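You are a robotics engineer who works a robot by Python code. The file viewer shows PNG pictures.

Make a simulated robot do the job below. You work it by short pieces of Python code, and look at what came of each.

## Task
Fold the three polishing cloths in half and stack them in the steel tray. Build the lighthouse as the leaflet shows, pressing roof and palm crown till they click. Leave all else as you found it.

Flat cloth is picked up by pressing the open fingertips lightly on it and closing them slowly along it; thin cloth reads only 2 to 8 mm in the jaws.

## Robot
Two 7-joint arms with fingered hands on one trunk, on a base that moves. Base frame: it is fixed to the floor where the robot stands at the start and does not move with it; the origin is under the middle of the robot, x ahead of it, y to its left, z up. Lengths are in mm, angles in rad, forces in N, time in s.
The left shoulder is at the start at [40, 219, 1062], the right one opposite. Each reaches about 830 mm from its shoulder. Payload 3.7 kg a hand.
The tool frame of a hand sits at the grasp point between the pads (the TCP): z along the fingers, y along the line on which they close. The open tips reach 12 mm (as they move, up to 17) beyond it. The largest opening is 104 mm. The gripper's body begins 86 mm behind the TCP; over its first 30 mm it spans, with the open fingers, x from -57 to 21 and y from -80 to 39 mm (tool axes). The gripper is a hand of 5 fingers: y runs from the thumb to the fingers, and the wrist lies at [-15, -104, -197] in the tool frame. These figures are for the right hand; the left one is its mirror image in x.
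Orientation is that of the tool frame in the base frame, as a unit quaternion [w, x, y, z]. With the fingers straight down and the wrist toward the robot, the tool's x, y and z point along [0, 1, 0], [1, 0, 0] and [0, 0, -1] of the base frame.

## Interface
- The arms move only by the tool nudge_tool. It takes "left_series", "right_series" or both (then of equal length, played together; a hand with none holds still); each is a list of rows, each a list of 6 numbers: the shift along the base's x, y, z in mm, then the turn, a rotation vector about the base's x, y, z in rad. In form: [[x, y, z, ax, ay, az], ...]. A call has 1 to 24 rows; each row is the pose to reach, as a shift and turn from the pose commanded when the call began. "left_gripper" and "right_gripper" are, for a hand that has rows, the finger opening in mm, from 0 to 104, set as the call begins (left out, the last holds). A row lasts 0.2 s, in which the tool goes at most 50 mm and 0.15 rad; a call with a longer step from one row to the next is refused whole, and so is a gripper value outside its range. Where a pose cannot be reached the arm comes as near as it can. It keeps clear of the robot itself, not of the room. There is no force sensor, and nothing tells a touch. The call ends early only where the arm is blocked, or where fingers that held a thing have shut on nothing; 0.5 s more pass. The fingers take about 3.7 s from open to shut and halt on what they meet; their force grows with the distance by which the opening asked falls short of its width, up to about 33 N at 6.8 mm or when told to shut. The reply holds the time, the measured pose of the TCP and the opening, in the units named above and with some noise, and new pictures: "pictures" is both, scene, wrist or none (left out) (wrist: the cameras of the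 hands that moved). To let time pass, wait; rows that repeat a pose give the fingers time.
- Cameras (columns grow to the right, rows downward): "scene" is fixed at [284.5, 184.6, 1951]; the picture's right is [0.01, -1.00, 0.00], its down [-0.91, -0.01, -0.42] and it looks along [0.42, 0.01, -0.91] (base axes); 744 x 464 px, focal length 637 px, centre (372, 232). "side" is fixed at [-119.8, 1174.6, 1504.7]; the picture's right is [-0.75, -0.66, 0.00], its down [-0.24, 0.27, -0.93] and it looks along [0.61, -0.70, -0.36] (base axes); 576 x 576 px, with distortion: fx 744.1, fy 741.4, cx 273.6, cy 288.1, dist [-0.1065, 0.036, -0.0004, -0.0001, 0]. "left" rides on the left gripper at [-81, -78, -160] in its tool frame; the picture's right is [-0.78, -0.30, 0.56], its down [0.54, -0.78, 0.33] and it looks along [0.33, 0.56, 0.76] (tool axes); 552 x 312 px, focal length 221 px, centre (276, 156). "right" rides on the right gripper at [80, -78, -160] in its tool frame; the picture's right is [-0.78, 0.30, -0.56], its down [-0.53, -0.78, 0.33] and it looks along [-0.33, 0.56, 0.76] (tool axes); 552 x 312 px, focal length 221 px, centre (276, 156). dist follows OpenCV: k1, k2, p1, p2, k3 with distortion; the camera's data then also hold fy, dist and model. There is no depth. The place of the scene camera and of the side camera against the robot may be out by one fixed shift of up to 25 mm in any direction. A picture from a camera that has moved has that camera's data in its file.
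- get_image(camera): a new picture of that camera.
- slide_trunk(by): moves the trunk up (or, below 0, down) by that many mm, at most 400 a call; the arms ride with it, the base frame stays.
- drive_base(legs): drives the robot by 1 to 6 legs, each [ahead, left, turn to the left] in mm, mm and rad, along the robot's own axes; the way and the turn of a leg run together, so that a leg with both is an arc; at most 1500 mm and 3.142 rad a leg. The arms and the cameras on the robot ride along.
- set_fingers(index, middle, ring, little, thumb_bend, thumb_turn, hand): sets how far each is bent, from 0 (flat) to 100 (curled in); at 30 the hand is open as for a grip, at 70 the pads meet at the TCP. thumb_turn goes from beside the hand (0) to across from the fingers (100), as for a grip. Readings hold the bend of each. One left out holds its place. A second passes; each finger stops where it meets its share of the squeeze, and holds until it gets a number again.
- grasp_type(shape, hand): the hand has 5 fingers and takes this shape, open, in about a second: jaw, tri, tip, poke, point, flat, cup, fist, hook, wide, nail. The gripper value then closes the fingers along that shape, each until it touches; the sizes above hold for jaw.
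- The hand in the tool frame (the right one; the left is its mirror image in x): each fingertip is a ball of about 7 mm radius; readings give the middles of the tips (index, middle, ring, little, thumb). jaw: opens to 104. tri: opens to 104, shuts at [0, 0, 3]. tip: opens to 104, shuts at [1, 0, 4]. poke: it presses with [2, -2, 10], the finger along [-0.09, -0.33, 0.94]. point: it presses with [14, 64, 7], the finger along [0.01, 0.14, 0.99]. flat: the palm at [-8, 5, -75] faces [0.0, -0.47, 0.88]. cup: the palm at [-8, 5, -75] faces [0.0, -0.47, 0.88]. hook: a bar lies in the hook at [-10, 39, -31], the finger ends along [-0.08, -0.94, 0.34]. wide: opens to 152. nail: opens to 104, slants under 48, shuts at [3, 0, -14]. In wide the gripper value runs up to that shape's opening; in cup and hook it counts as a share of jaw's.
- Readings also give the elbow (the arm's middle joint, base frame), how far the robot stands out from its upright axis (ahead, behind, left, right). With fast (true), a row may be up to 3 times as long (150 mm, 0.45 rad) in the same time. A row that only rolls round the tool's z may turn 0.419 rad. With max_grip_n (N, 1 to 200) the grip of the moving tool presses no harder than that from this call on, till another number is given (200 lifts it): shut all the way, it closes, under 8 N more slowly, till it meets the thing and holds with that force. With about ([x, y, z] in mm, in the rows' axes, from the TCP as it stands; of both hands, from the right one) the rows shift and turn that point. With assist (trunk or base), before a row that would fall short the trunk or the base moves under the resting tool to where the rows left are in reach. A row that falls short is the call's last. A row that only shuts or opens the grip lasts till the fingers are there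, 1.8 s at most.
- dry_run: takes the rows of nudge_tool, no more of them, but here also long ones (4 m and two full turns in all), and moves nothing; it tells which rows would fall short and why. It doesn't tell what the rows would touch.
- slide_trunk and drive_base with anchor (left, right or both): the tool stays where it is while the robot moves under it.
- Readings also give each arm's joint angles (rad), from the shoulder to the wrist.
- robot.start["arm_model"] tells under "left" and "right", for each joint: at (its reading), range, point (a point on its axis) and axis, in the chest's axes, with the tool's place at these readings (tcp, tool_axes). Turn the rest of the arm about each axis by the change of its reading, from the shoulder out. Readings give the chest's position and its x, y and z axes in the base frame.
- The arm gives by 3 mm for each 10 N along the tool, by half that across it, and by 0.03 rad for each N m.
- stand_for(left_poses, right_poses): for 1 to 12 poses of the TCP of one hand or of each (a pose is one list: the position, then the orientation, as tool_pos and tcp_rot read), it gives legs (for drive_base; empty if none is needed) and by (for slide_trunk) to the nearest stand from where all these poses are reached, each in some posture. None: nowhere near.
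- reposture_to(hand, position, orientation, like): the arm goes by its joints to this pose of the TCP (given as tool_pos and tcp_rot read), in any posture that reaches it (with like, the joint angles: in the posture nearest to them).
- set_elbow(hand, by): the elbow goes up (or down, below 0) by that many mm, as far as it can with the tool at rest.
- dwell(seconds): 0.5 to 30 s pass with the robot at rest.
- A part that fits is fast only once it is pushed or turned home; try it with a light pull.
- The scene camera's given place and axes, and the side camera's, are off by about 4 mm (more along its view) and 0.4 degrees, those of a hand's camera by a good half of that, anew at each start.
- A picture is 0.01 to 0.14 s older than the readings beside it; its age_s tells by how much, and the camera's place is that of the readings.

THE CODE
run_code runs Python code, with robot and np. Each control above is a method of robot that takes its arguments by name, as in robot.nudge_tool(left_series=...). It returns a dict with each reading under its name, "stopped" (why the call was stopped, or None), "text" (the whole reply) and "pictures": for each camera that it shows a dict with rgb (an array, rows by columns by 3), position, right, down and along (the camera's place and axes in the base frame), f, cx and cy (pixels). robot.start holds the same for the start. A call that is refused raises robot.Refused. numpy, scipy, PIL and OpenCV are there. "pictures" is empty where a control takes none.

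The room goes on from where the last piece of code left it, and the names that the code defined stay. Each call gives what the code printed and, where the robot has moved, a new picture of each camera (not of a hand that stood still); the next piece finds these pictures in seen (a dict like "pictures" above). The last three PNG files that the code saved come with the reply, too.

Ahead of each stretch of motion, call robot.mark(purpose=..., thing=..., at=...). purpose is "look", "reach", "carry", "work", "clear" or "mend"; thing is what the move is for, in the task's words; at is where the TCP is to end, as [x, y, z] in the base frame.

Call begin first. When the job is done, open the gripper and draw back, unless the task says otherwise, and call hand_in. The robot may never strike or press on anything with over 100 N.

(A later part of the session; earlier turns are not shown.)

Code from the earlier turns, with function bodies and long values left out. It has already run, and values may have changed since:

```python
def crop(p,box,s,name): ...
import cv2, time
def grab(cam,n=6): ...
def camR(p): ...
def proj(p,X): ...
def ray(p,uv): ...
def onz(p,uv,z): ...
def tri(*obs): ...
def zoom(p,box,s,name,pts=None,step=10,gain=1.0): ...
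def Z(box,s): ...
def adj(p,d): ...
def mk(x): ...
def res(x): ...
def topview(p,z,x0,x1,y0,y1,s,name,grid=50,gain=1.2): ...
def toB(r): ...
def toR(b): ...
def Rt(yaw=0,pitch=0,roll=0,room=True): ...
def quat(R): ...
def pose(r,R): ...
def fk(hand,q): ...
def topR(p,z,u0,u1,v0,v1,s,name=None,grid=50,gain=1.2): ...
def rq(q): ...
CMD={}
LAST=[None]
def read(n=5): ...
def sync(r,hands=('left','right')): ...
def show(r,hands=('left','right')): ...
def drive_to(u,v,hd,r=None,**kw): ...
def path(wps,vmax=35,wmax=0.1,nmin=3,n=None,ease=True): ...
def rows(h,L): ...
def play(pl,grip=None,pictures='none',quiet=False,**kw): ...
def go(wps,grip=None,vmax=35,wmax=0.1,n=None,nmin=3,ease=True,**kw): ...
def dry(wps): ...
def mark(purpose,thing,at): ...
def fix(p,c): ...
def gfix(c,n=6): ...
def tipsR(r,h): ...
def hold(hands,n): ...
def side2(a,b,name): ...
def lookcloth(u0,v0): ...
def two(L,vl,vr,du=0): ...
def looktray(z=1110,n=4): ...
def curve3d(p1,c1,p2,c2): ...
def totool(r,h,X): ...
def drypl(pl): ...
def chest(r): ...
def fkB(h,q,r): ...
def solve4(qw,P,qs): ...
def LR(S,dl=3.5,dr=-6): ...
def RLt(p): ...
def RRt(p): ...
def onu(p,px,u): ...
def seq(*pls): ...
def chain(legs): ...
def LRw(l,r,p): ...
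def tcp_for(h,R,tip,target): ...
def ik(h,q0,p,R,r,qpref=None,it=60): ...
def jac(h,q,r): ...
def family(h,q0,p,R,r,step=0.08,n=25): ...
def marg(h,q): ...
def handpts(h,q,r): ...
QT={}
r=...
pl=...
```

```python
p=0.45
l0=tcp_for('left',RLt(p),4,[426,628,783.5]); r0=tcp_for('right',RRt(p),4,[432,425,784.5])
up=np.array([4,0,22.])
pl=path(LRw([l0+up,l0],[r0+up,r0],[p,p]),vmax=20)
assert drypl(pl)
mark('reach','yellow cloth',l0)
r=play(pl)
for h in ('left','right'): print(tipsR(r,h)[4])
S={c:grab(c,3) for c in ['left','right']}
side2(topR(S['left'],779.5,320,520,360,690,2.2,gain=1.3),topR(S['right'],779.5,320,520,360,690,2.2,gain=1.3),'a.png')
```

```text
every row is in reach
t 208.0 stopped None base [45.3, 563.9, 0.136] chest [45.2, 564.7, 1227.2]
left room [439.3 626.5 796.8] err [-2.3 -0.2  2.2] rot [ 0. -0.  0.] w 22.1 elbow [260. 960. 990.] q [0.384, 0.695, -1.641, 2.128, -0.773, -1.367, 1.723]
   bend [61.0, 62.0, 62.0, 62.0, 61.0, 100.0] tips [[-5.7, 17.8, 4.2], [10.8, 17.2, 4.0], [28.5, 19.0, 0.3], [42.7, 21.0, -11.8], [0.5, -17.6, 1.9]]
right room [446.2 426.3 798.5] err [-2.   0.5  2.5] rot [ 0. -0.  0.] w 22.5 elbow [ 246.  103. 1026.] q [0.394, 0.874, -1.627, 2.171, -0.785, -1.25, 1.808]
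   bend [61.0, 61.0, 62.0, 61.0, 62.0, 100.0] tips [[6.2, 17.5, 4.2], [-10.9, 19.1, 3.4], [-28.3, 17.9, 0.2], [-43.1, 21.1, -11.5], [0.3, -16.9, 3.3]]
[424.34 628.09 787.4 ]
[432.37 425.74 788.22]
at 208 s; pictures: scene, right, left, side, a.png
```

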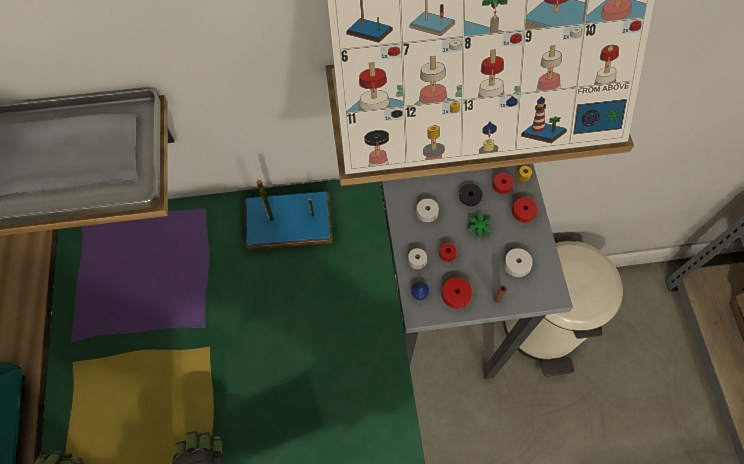

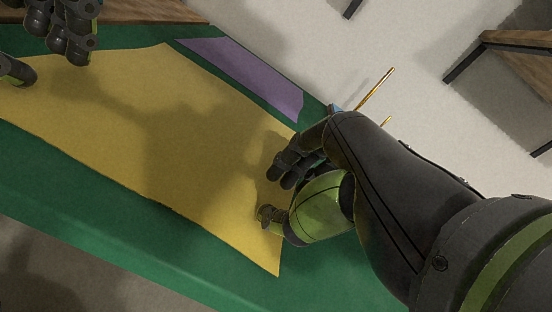

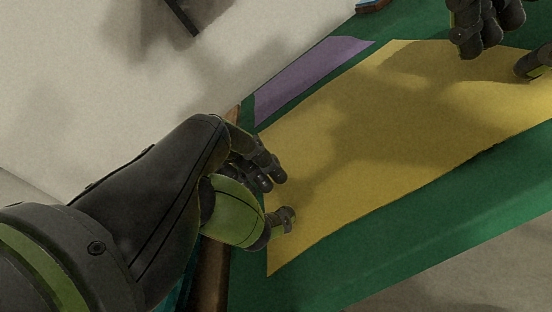

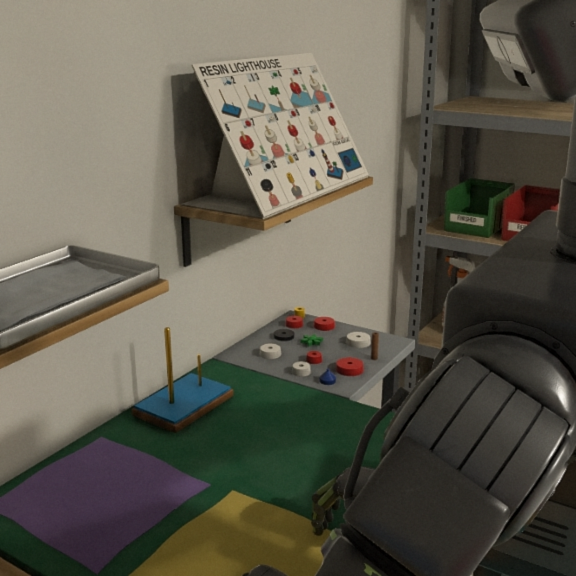

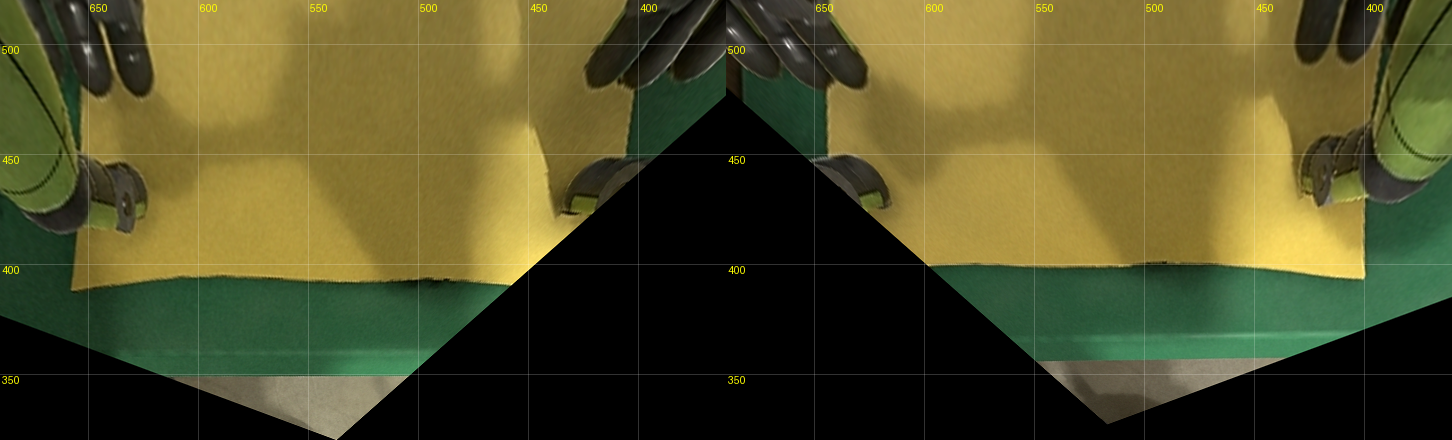

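```python
l1=l0+[-62,0,2]; r1=r0+[-60,0,2]
pl=chain([(LRw([l0+[-10,0,1.8],l1],[r0+[-10,0,1.8],r1],[p,p]),dict(vmax=15))])
assert drypl(pl)
mark('work','yellow cloth',l1)
r=play(pl)
for h in ('left','right'): print(tipsR(r,h)[4])
pl=path(LRw([l1+[-3,0,16],(335,627,812),(316,627,780)],[r1+[-3,0,16],(342,426,812),(323,426,780)],[0.5,0.8,1.1]),vmax=22,wmax=0.1)
assert drypl(pl)
mark('reach','yellow cloth',[316,627,780])
r=play(pl,grip=38)
S={c:grab(c,5) for c in ['left','right']}
zoom(S['left'],(200,20,552,312),3.4,'a.png',gain=1.7)
zoom(S['right'],(0,20,352,312),3.4,'b.png',gain=1.7)
for h in ('left','right'): print(tipsR(r,h).round(1).tolist())
```

```text
every row is in reach
t 209.7 stopped None base [45.4, 563.9, 0.136] chest [46.8, 565.0, 1226.9]
left room [378.6 626.8 798.2] err [-1.   0.1  1.6] rot [ 0. -0.  0.] w 20.8 elbow [228. 962. 980.] q [0.265, 0.698, -1.723, 2.187, -0.941, -1.471, 1.73]
   bend [61.0, 62.0, 62.0, 62.0, 62.0, 100.0] tips [[-5.7, 17.8, 4.2], [10.8, 17.2, 4.0], [28.5, 19.0, 0.3], [42.7, 21.0, -11.8], [-0.8, -17.9, 3.4]]
right room [388.1 426.1 799.4] err [-0.1  0.2  1.4] rot [-0. -0.  0.] w 22.1 elbow [ 215.  100. 1019.] q [0.257, 0.892, -1.679, 2.232, -0.958, -1.344, 1.817]
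   bend [61.0, 61.0, 62.0, 61.0, 62.0, 100.0] tips [[6.2, 17.5, 4.2], [-10.9, 19.1, 3.4], [-28.3, 17.9, 0.2], [-43.1, 21.1, -11.5], [-0.2, -17.8, 2.8]]
[363.91 626.88 787.42]
[373.34 424.9  789.12]
every row is in reach
STOPPED time: 211.9
left_tool_pos: [226.6, 663.4, 792.7]
left_tcp_rot: [0.374, 0.593, 0.633, 0.328]
left_width: 37.4
left_shape: jaw
left_bend: [55.0, 55.0, 55.0, 56.0, 55.0, 100.0]
left_fingertips: [[-6.6, 25.7, 3.9], [11.7, 25.8, 4.0], [27.5, 26.9, 0.1], [42.8, 28.3, -12.7], [0.4, -27.2, 2.7]]
left_joint angles: [0.007, 0.534, -1.796, 1.651, -1.735, -1.74, 2.086]
left_elbow: [34.0, 930.2, 944.0]
right_tool_pos: [261.8, 467.2, 791.0]
right_tcp_rot: [0.274, 0.543, 0.675, 0.418]
right_width: 38.2
right_shape: jaw
right_bend: [55.0, 56.0, 55.0, 55.0, 55.0, 100.0]
right_fingertips: [[5.9, 25.3, 4.2], [-1
t 211.9 stopped stopped in row 9 (left hand): the arm was blocked; the commanded pose is now the measured one base [45.4, 563.9, 0.136] chest [45.7, 564.3, 1227.0]
left room [315.7 625.9 792.7] err [-0.3 -1.1 12.7] rot [ 0.    0.06 -0.01] w 37.4 elbow [162. 917. 944.] q [0.007, 0.534, -1.796, 1.651, -1.735, -1.74, 2.086]
   bend [55.0, 55.0, 55.0, 56.0, 55.0, 100.0] tips [[-6.6, 25.7, 3.9], [11.7, 25.8, 4.0], [27.5, 26.9, 0.1], [42.8, 28.3, -12.7], [0.4, -27.2, 2.7]]
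right room [323.6 426.7 791. ] err [ 0.6  0.7 11. ] rot [-0.    0.06  0.01] w 38.2 elbow [167. 151. 968.] q [0.033, 0.674, -1.806, 1.691, -1.735, -1.747, 2.189]
   bend [55.0, 56.0, 55.0, 55.0, 55.0, 100.0] tips [[5.9, 25.3, 4.2], [-10.3, 25.9, 4.0], [-28.0, 25.7, -0.7], [-43.7, 28.7, -11.9], [-0.5, -27.1, 3.0]]
[[331.4, 619.1, 813.4], [333.7, 637.2, 811.9], [332.9, 653.4, 813.4], [324.5, 670.4, 819.8], [304.1, 625.6, 767.9]]
[[339.3, 433.0, 811.2], [341.4, 416.9, 810.4], [339.5, 398.7, 811.1], [333.5, 381.5, 818.0], [312.4, 426.9, 766.1]]
at 212 s; pictures: scene, right, left, side, a.png, b.png
```

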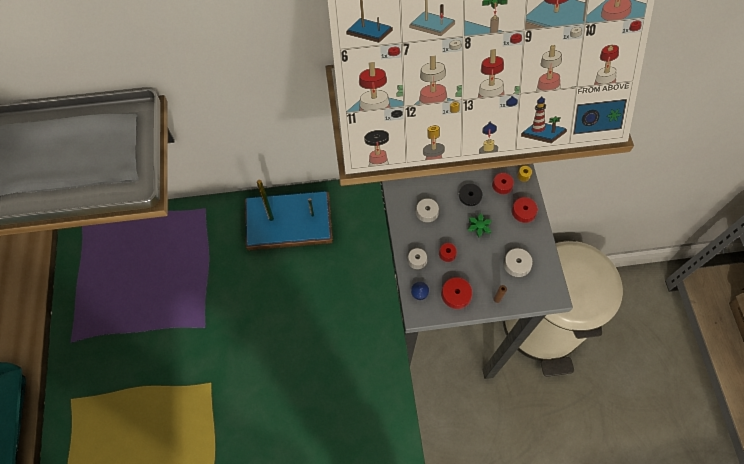

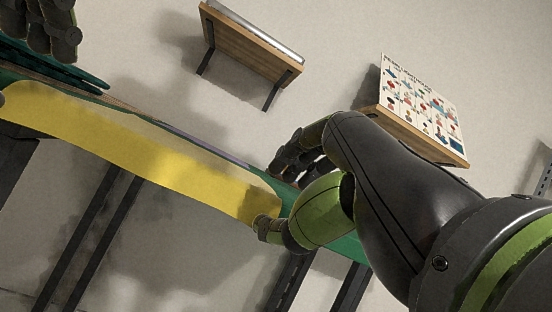

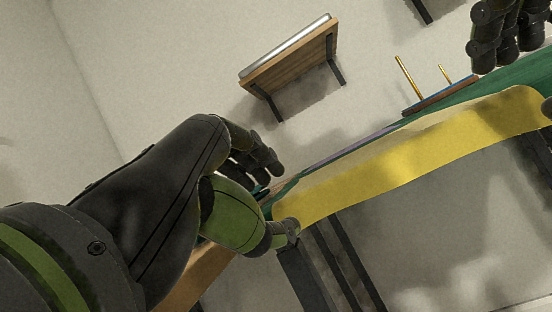

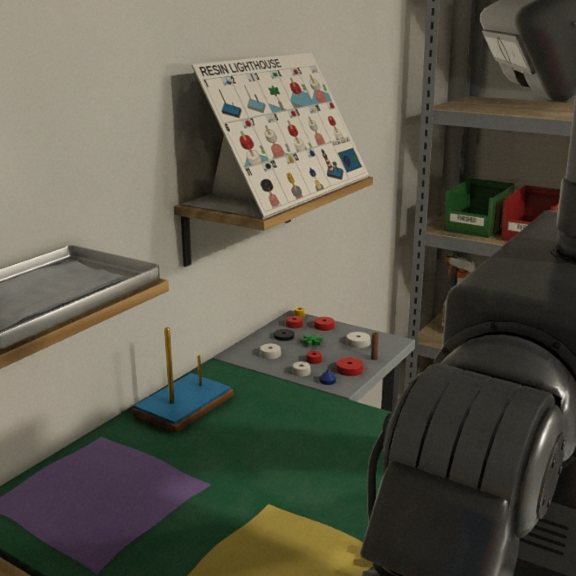

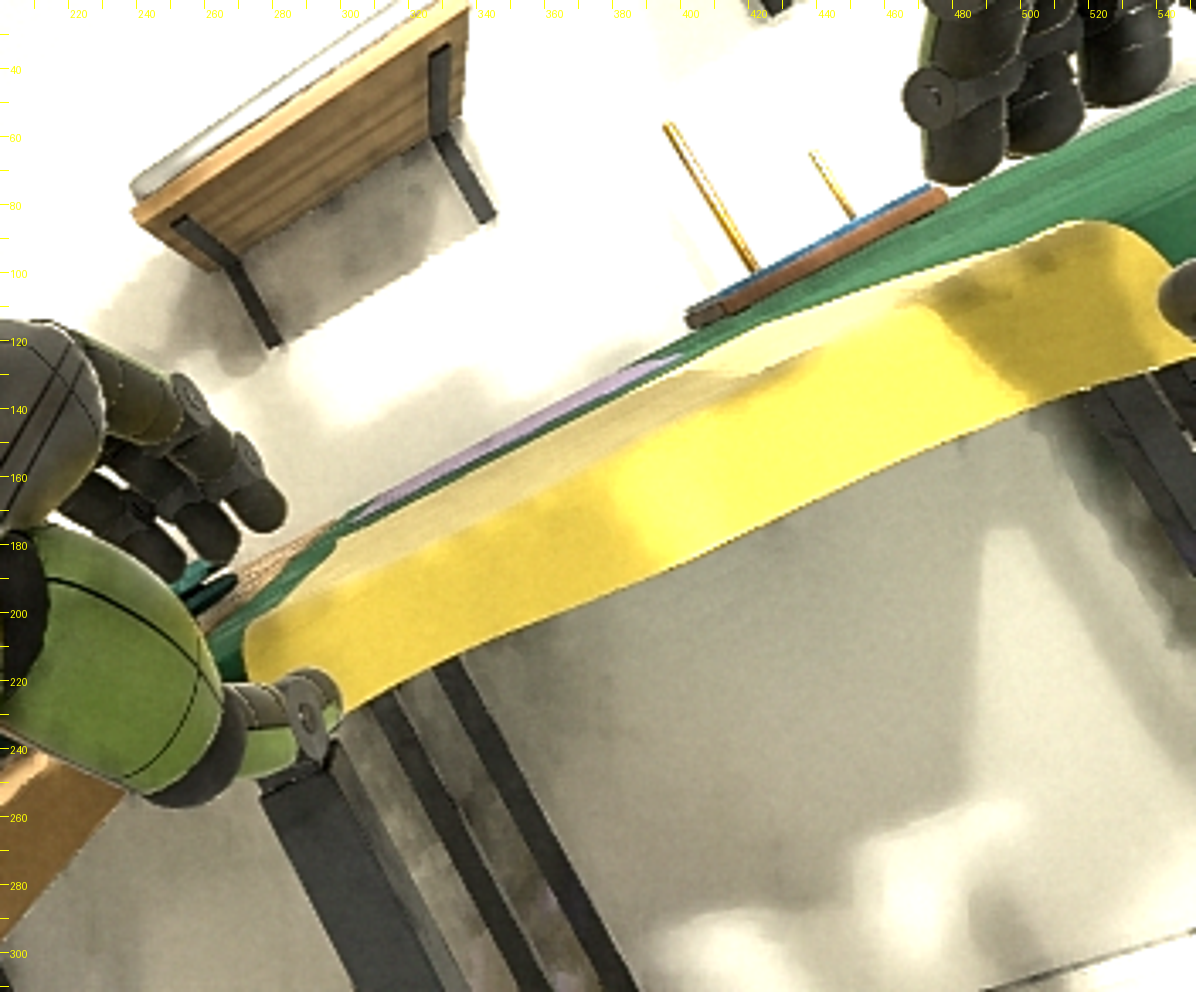

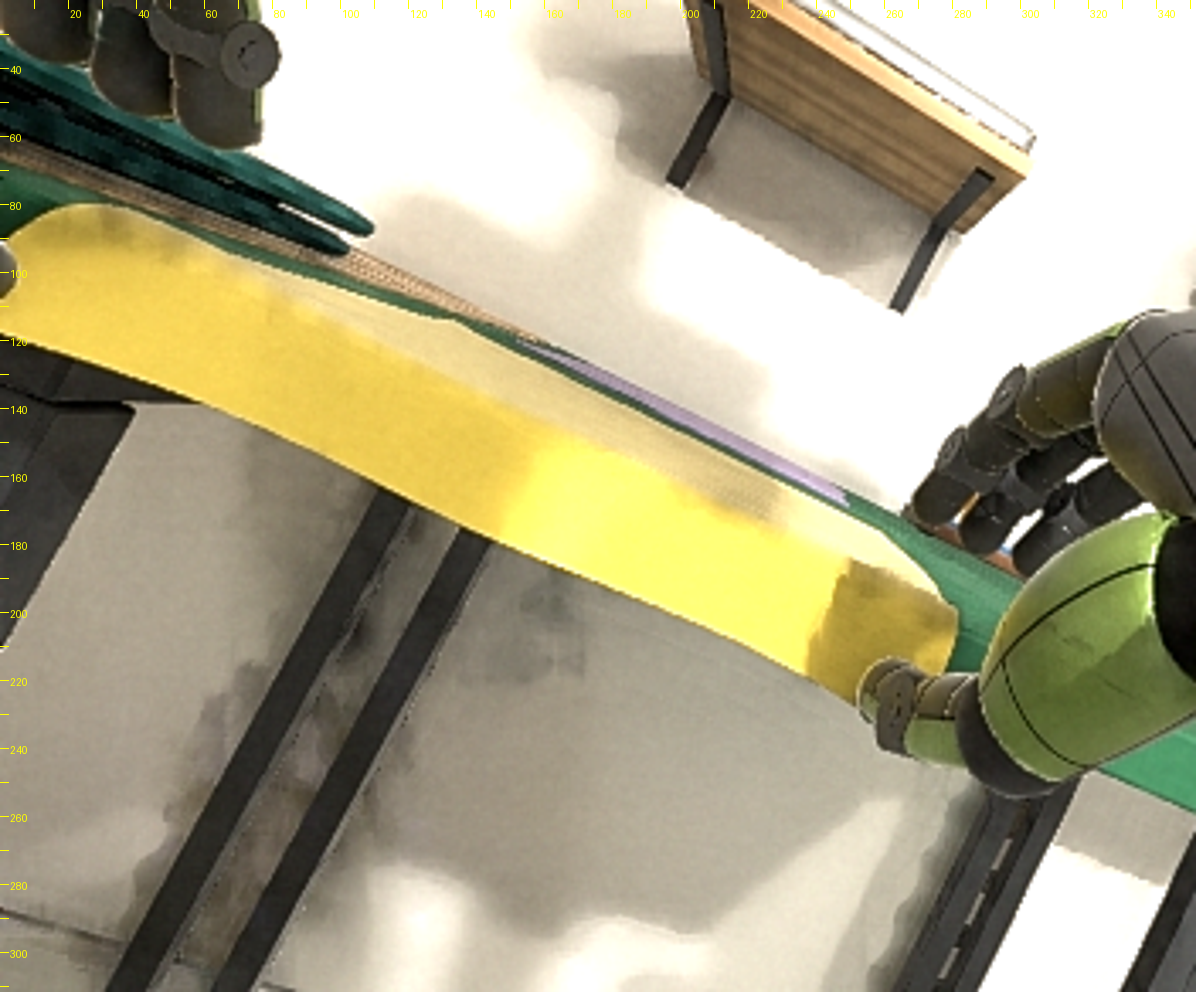

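```python
print(LAST[0]['text'][600:])
print(len(pl['left']))
for i,(P,R) in enumerate(pl['left']): print(i+1,toR(P).round(1),round((R*RLt(0).inv()).magnitude(),3))
r=LAST[0]; sync(r)
for h in ('left','right'):
    hp,pts=handpts(h,np.array(r[h+'_joint angles']),r); print(h,hp.round(0).tolist(),pts.round(0).tolist())
print(toR(r['chest position']))
```

```text
0.3, 25.9, 4.0], [-28.0, 25.7, -0.7], [-43.7, 28.7, -11.9], [-0.5, -27.1, 3.0]]
right_joint angles: [0.033, 0.674, -1.806, 1.691, -1.735, -1.747, 2.189]
right_elbow: [145.0, 173.0, 968.0]
left joints allow a turn about the tool's z of: [4.189, -0.873]
right joints allow a turn about the tool's z of: [1.222, -4.014]
trunk travel left (down, up): [-464.0, 7.0]
robot x, y, heading: [45.4, 563.9, 0.136]
stands out: [260.0, 300.0, 430.0, 470.0]
chest position: [45.7, 564.3, 1227.0]
chest axes: [[0.9907, 0.1357, 0.0007], [-0.1357, 0.9907, 0.0007], [-0.0006, -0.0008, 1.0]]
stopped in row 9 (left hand): the arm was blocked; the commanded pose is now the measured one
9
1 [378.9 626.7 803.2] 0.466
2 [375.2 626.7 812.6] 0.52
3 [362.5 626.8 812.5] 0.617
4 [346.  626.9 812.3] 0.714
5 [334.  627.  811.9] 0.812
6 [326.1 627.  806.2] 0.909
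7 [319.8 627.  794.4] 1.006
8 [316.7 627.  783.7] 1.077
9 [316. 627. 780.] 1.1
left [[323.0, 624.0, 788.0], [324.0, 672.0, 816.0], [302.0, 633.0, 859.0], [246.0, 632.0, 775.0], [129.0, 569.0, 813.0], [212.0, 656.0, 830.0]] [[161.0, 703.0, 1228.0], [161.0, 771.0, 1228.0], [162.0, 820.0, 1146.0], [160.0, 916.0, 945.0], [139.0, 843.0, 887.0], [95.0, 668.0, 802.0], [149.0, 662.0, 808.0]]
right [[330.0, 428.0, 787.0], [332.0, 380.0, 815.0], [309.0, 419.0, 858.0], [254.0, 420.0, 774.0], [136.0, 482.0, 812.0], [220.0, 395.0, 828.0]] [[160.0, 401.0, 1228.0], [160.0, 333.0, 1227.0], [163.0, 274.0, 1153.0], [165.0, 150.0, 967.0], [145.0, 218.0, 902.0], [103.0, 383.0, 799.0], [157.0, 389.0, 806.0]]
[ 122.89  552.65 1227.  ]
at 212 s; pictures: none, as the robot has not moved
```

```python
S={c:grab(c,6) for c in ['left','right']}
def ymask(p,hue='y'):
    a=p['rgb'].astype(float); R_,G_,B_=a[...,0],a[...,1],a[...,2]
    if hue=='y': return (np.minimum(R_,G_)-B_)/(a.sum(2)/3+10)*(R_>0.95*G_)
    return (np.minimum(R_*1.15,B_)-G_)/(a.sum(2)/3+10)
def lower_edge(p,xs,th,hue='y',y0=0,y1=312):
    m=cv2.GaussianBlur(ymask(p,hue).astype(np.float32),(0,0),0.7); out=[]
    for x in xs:
        col=m[y0:y1,x]; idx=np.where(col>th)[0]
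        if len(idx)==0: continue
        i=idx[-1]; f=(col[i]-th)/(col[i]-col[i+1]) if i+1<len(col) else 0
        out.append((x+0.5,y0+i+f+0.5))
    return out
eL=lower_edge(S['left'],range(304,550,12),0.33,y1=236); eR=lower_edge(S['right'],range(2,252,4),0.33,y1=232)
L,Rr=LR(S)
for (X,e),q in zip(curve3d(L,eL,Rr,eR),eL): print(np.round(q,1),toR(X).round(1),e)
```

```text
[304.5 230. ] [375.7 636.2 741.7] 0.1
[316.5 223.4] [368.6 619.1 744.9] 0.0
[328.5 217.7] [345.  601.3 752. ] 0.0
[340.5 211.4] [509.4 603.8 706. ] 0.0
[352.5 206.8] [301.3 575.2 764.5] 0.1
[364.5 201.4] [368.4 564.8 745.2] 0.0
[376.5 196.6] [352.  553.5 749.5] 0.1
[388.5 191.7] [261.7 553.3 775.3] 0.0
[400.5 186.9] [252.6 548.5 777.8] 0.0
[412.5 181.4] [246.6 543.7 779.6] 0.0
[424.5 175.4] [256.  535.6 777. ] 0.0
[436.5 169.6] [319.5 509.4 758.7] 0.0
[448.5 163.9] [311.4 503.5 761.3] 0.1
[460.5 158.3] [299.3 500.5 764.9] 0.0
[472.5 153.1] [287.7 498.5 768.1] 0.0
[484.5 148.6] [274.4 498.7 771.5] 0.0
[496.5 143.6] [265.4 497.6 773.9] 0.0
[508.5 139.5] [255.2 498.4 776.5] 0.0
[520.5 135.8] [214.2 519.2 788.3] 0.0
[532.5 132.2] [218.6 513.3 786.4] 0.0
[544.5 129.2] [201.4 522.2 791.2] 0.0
at 212 s; pictures: none, as the robot has not moved
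```

```python
def onv(p,px,v):
    o,d=ray(p,px); o=toR(o); d=toR(d); return o+(v-o[1])/d[1]*d
zoom(S['left'],(470,70,552,150),12,'a.png',gain=1.4)
zoom(S['right'],(0,65,82,145),12,'b.png',gain=1.4)
zoom(S['right'],(230,170,330,260),10,'c.png',gain=1.4)
for u in (345,352,358): print(u,[onu(L,q,u).round(0).tolist() for q in eL[::4]],[onu(Rr,q,u).round(0).tolist() for q in eR[::12]])
```

```text
345 [[345.0, 628.0, 751.0], [345.0, 577.0, 752.0], [345.0, 533.0, 751.0], [345.0, 491.0, 751.0], [345.0, 455.0, 750.0], [345.0, 423.0, 746.0]] [[345.0, 637.0, 748.0], [345.0, 605.0, 751.0], [345.0, 569.0, 753.0], [345.0, 527.0, 752.0], [345.0, 483.0, 754.0], [345.0, 433.0, 753.0]]
352 [[352.0, 630.0, 749.0], [352.0, 577.0, 750.0], [352.0, 531.0, 748.0], [352.0, 489.0, 749.0], [352.0, 451.0, 748.0], [352.0, 418.0, 743.0]] [[352.0, 642.0, 746.0], [352.0, 609.0, 749.0], [352.0, 571.0, 751.0], [352.0, 528.0, 750.0], [352.0, 483.0, 752.0], [352.0, 431.0, 751.0]]
358 [[358.0, 631.0, 747.0], [358.0, 577.0, 748.0], [358.0, 530.0, 747.0], [358.0, 486.0, 748.0], [358.0, 448.0, 747.0], [358.0, 414.0, 741.0]] [[358.0, 647.0, 744.0], [358.0, 613.0, 748.0], [358.0, 574.0, 750.0], [358.0, 530.0, 748.0], [358.0, 483.0, 750.0], [358.0, 430.0, 750.0]]
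at 212 s; pictures: a.png, b.png, c.png
```

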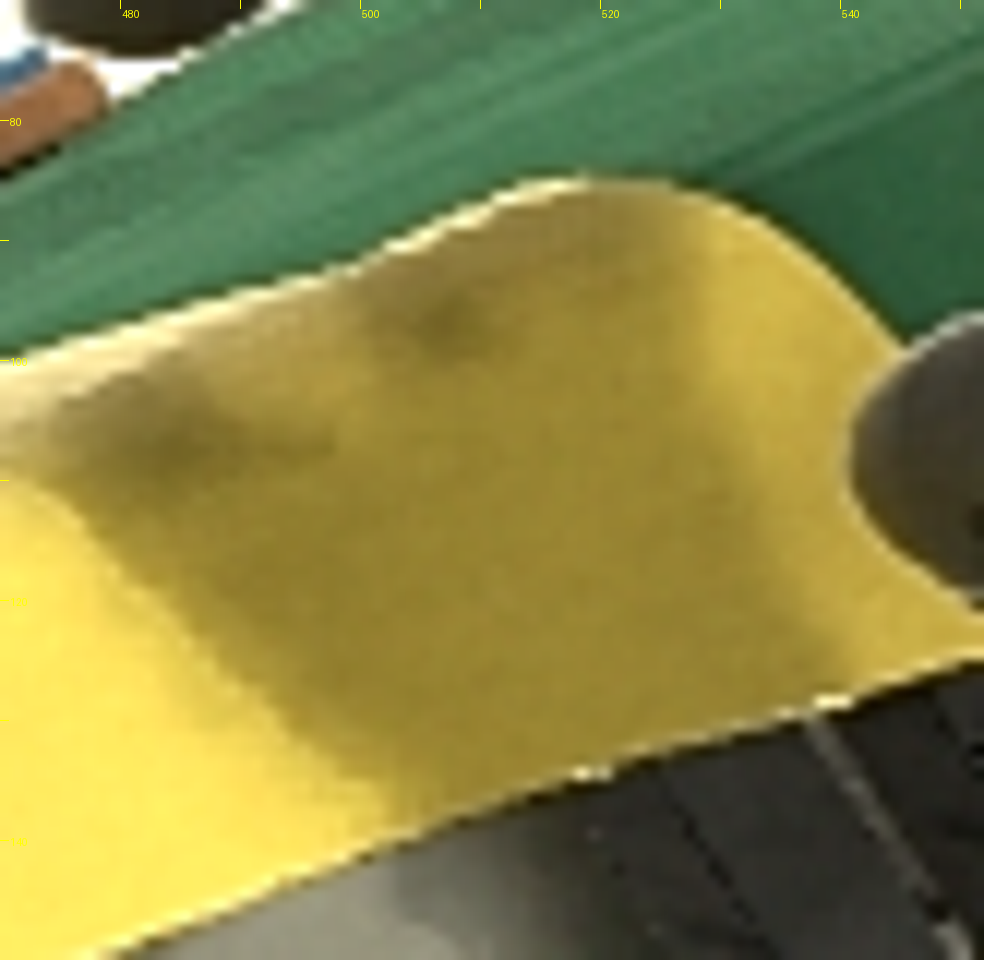

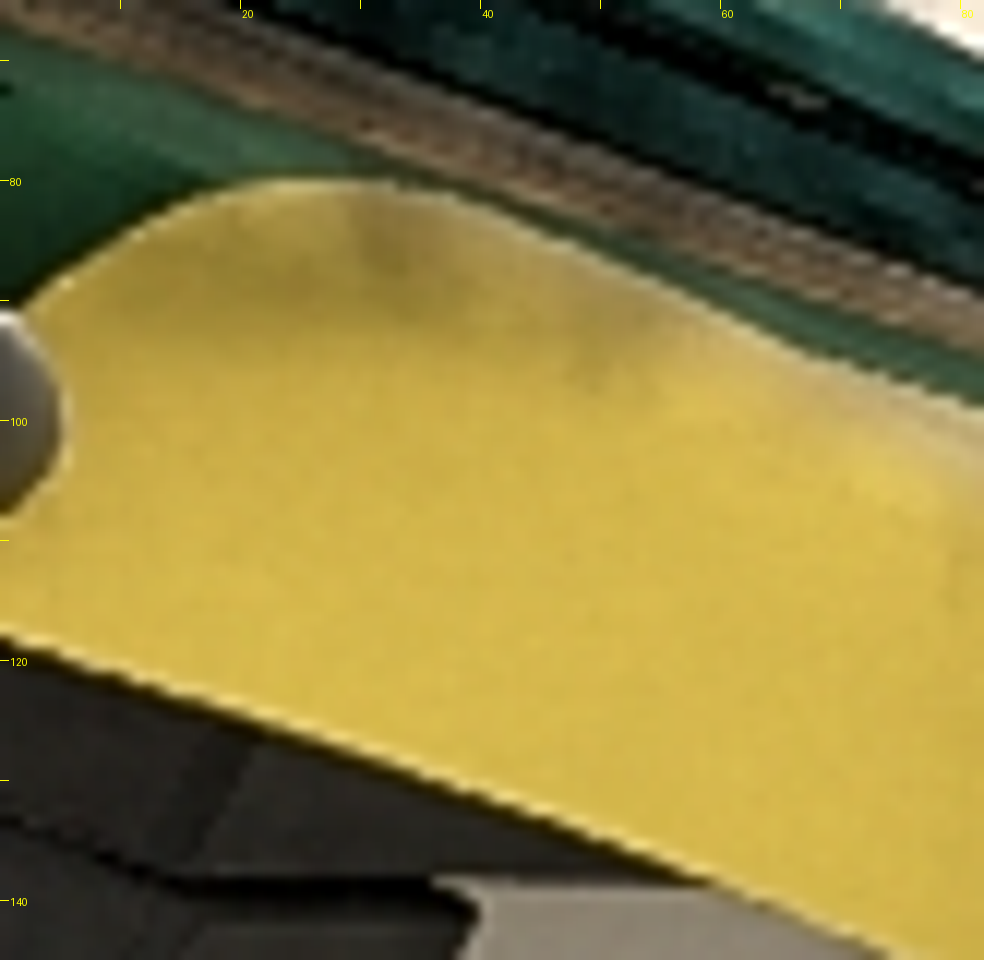

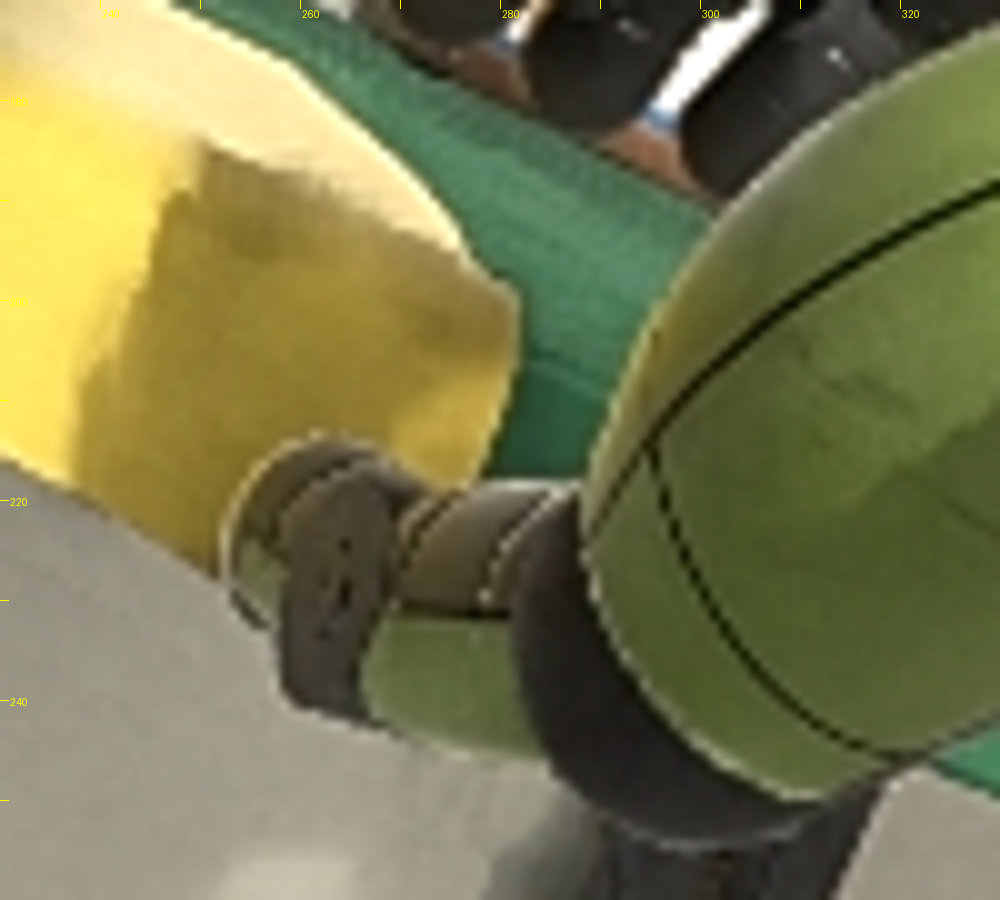

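```python
cR=[(500,92),(508,87.5),(518,84.5),(527,85.5),(534,88.5),(540,93.5),(545,99.5)]   # right side edge in L cam
cR2=[(275,193),(278,197),(281.8,200),(281.8,205),(280.3,212),(278,218)]  # in R cam
for v in (400,405): print('right edge v',v,[onv(L,q,v).round(0)[[0,2]].tolist() for q in cR])
print([ (toR(X).round(0).tolist(),e) for X,e in curve3d(L,cR[2:],Rr,cR2)])
cL=[(50,86),(40,81.5),(27,79.6),(18,80.7),(11,84),(5,88),(1.5,90.7)]
for v in (652,657): print('left edge v',v,[onv(Rr,q,v).round(0)[[0,2]].tolist() for q in cL])
# table: front face top and bottom edges
for nm,p_,qs in (('top L',L,[(531,84.5),(551,74)]),('top R',Rr,[(283,205.5),(291,209.5)]),('bot R',Rr,[(322,247),(352,259.5)])):
    for u in (356,360,364): print(nm,u,[onu(p_,q,u).round(1).tolist() for q in qs])
s=gfix('scene',4); sdn=gfix('side',4)
topR(s,779.5,400,700,360,690,2.2,'a.png',gain=1.4)
```

```text
right edge v 400 [[399.0, 779.0], [388.0, 780.0], [377.0, 780.0], [370.0, 777.0], [366.0, 773.0], [364.0, 767.0], [363.0, 762.0]]
right edge v 405 [[392.0, 780.0], [381.0, 781.0], [370.0, 781.0], [363.0, 778.0], [359.0, 774.0], [357.0, 769.0], [356.0, 763.0]]
[([399.0, 385.0, 777.0], np.float64(0.1)), ([386.0, 388.0, 775.0], np.float64(0.1)), ([380.0, 389.0, 770.0], np.float64(0.0)), ([378.0, 390.0, 765.0], np.float64(0.9)), ([375.0, 391.0, 763.0], np.float64(7.3))]
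left edge v 652 [[388.0, 783.0], [376.0, 784.0], [364.0, 782.0], [357.0, 779.0], [354.0, 774.0], [351.0, 770.0], [350.0, 767.0]]
left edge v 657 [[396.0, 782.0], [383.0, 783.0], [371.0, 781.0], [364.0, 778.0], [360.0, 773.0], [358.0, 769.0], [357.0, 766.0]]
top L 356 [[356.0, 407.4, 778.5], [356.0, 393.0, 779.0]]
top L 360 [[360.0, 404.5, 777.9], [360.0, 389.8, 778.4]]
top L 364 [[364.0, 401.6, 777.3], [364.0, 386.6, 777.8]]
top R 356 [[356.0, 399.5, 783.8], [356.0, 389.3, 783.7]]
top R 360 [[360.0, 398.0, 783.3], [360.0, 387.6, 783.3]]
top R 364 [[364.0, 396.5, 782.8], [364.0, 385.9, 782.8]]
bot R 356 [[356.0, 335.6, 761.7], [356.0, 293.2, 763.4]]
bot R 360 [[360.0, 333.0, 760.9], [360.0, 289.9, 762.6]]
bot R 364 [[364.0, 330.4, 760.0], [364.0, 286.5, 761.7]]
at 212 s; pictures: a.png
```

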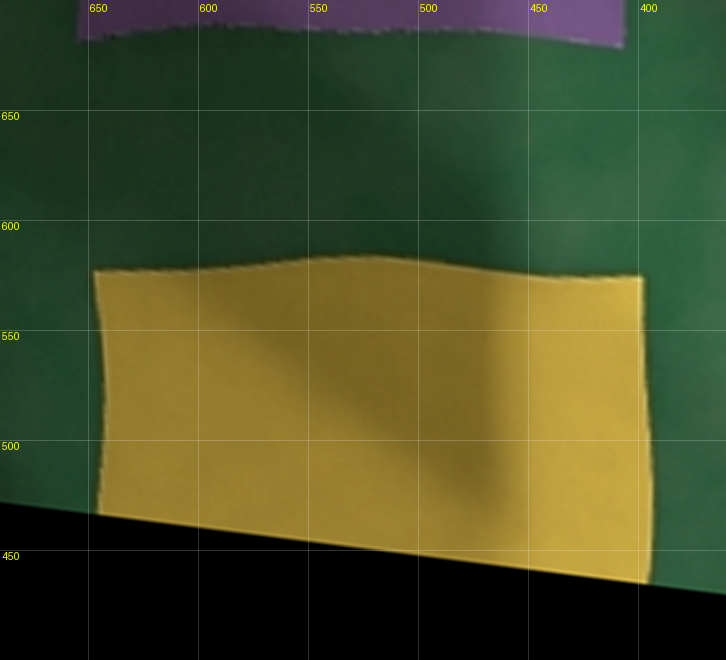

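```python
def ontool(p,r,h,px,x):
    o,d=ray(p,px); R=rq(r[h+'_tcp_rot']); o=R.inv().apply(o-np.array(r[h+'_tool_pos'])); d=R.inv().apply(d); return o+(x-o[0])/d[0]*d
r=LAST[0]
print('IP L',ontool(S['left'],r,'left',(290.3,229.5),-9),'IP R',ontool(S['right'],r,'right',(264.3,228),9))
mark('mend','yellow cloth',toR(CMD['left'][0]))
r=robot.drive_base(legs=[drive_to(-27,540,0)],anchor='both'); show(r); sync(r)
```

```text
IP L [ -9.   -35.14 -19.42] IP R [  9.   -34.71 -23.03]
t 215.6 stopped None base [-100.3, 531.8, 0.137] chest [-100.2, 531.8, 1227.2]
left room [317.  625.8 792.7] err [ 1.3 -0.1  0. ] rot [0. 0. 0.] w 37.4 elbow [ 82. 916. 959.] q [0.25, 0.574, -1.649, 1.651, -1.51, -1.489, 2.169]
   bend [55.0, 55.0, 55.0, 56.0, 55.0, 100.0] tips [[-6.6, 25.7, 3.9], [11.7, 25.8, 4.0], [27.5, 26.9, 0.1], [42.8, 28.3, -12.7], [0.4, -27.2, 2.7]]
right room [324.1 426.2 791.1] err [ 0.5 -0.6  0.1] rot [-0.  0. -0.] w 38.2 elbow [ 84. 147. 972.] q [0.272, 0.646, -1.66, 1.658, -1.51, -1.48, 2.234]
   bend [55.0, 56.0, 55.0, 55.0, 55.0, 100.0] tips [[5.9, 25.3, 4.2], [-10.3, 25.9, 4.0], [-28.0, 25.7, -0.7], [-43.7, 28.7, -11.9], [-0.5, -27.1, 3.0]]
at 216 s; pictures: scene, side
```

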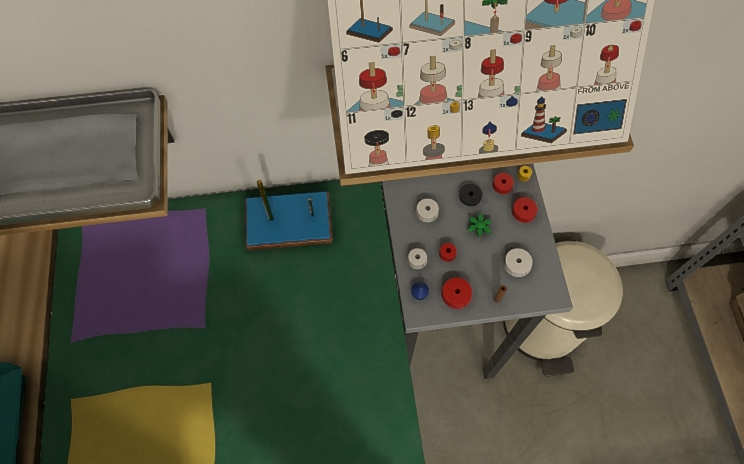

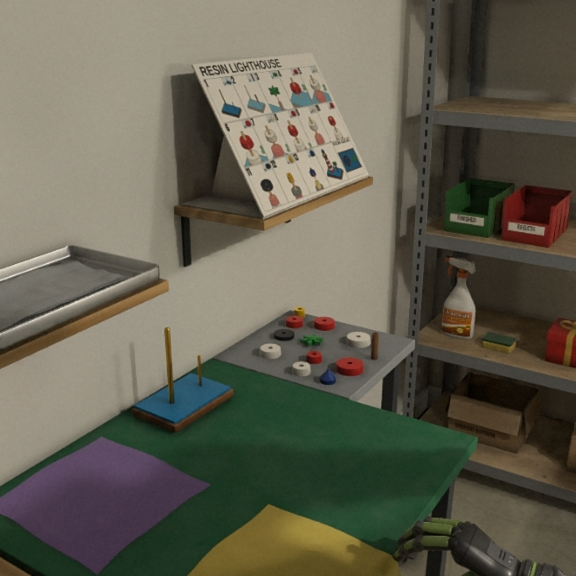

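```python
p=1.4
L_=[(335,770,p),(375,770,p),(375,778,p),(352,778,p),(352,805,p),(350,782,p),(450,880,1.0),(520,1000,0.6),(540,1150,0.5),(560,1400,0.45)]
W=two(L_,627,426); o=dry(W)
pl=path(LRw([(331,627,770)],[(338,426,770)],[p]),vmax=20,wmax=0.09)
assert drypl(pl)
mark('reach','yellow cloth',[331,627,770])
r=play(pl,grip=47)
S={c:grab(c,5) for c in ['left','right']}
zoom(S['left'],(200,20,552,312),3.4,'a.png',gain=1.7)
zoom(S['right'],(0,20,352,312),3.4,'b.png',gain=1.7)
sdn=gfix('side',5); zoom(sdn,(350,420,530,576),6,'c.png',gain=1.8)
for h in ('left','right'): print(tipsR(r,h).round(1).tolist())
```

```text
every row is in reach
left fingertips at the last pose, as now bent (base frame): [[496.0, 694.0, 1407.0], [495.0, 711.0, 1406.0], [494.0, 728.0, 1409.0], [490.0, 744.0, 1418.0], [447.0, 697.0, 1385.0]]
right fingertips at the last pose, as now bent (base frame): [[521.0, 511.0, 1407.0], [525.0, 495.0, 1406.0], [528.0, 477.0, 1408.0], [529.0, 461.0, 1419.0], [475.0, 494.0, 1385.0]]
every row is in reach
STOPPED time: 216.5
left_tool_pos: [230.2, 661.6, 794.7]
left_tcp_rot: [0.385, 0.587, 0.629, 0.334]
left_width: 45.1
left_shape: jaw
left_bend: [52.0, 52.0, 52.0, 52.0, 53.0, 100.0]
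left_fingertips: [[-6.1, 31.5, 3.7], [11.4, 31.4, 3.9], [28.5, 30.8, 0.6], [42.7, 33.0, -12.1], [0.3, -31.6, 1.9]]
left_joint angles: [0.25, 0.562, -1.649, 1.628, -1.534, -1.504, 2.19]
left_elbow: [-44.0, 915.1, 957.0]
right_tool_pos: [264.5, 466.1, 789.8]
right_tcp_rot: [0.281, 0.54, 0.671, 0.424]
right_width: 46.0
right_shape: jaw
right_bend: [52.0, 52.0, 52.0, 52.0, 54.0, 100.0]
right_fingertips: [[6.5, 30.8, 3.3], [-11
t 216.5 stopped stopped in row 3 (left hand): the arm was blocked; the commanded pose is now the measured one base [-100.0, 531.9, 0.137] chest [-98.7, 532.0, 1227.0]
left room [319.  623.6 794.7] err [-12.   -3.4  24.7] rot [ 0.03  0.33 -0.03] w 45.1 elbow [ 82. 912. 957.] q [0.25, 0.562, -1.649, 1.628, -1.534, -1.504, 2.19]
   bend [52.0, 52.0, 52.0, 52.0, 53.0, 100.0] tips [[-6.1, 31.5, 3.7], [11.4, 31.4, 3.9], [28.5, 30.8, 0.6], [42.7, 33.0, -12.1], [0.3, -31.6, 1.9]]
right room [326.1 425.3 789.8] err [-11.9  -0.7  19.8] rot [-0.04  0.33  0.03] w 46.0 elbow [ 83. 149. 970.] q [0.267, 0.637, -1.656, 1.63, -1.532, -1.492, 2.255]
   bend [52.0, 52.0, 52.0, 52.0, 54.0, 100.0] tips [[6.5, 30.8, 3.3], [-11.6, 31.0, 3.9], [-28.4, 30.8, -0.2], [-43.2, 32.2, -12.2], [-0.3, -32.4, 3.5]]
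[[336.9, 617.7, 821.0], [339.1, 635.0, 819.2], [338.1, 652.4, 818.6], [329.9, 668.4, 825.4], [305.3, 623.0, 766.2]]
[[343.2, 431.9, 815.6], [346.1, 414.1, 814.0], [344.5, 396.9, 814.5], [336.7, 380.4, 820.3], [313.3, 425.8, 759.8]]
at 216 s; pictures: scene, right, left, side, a.png, b.png, c.png
```

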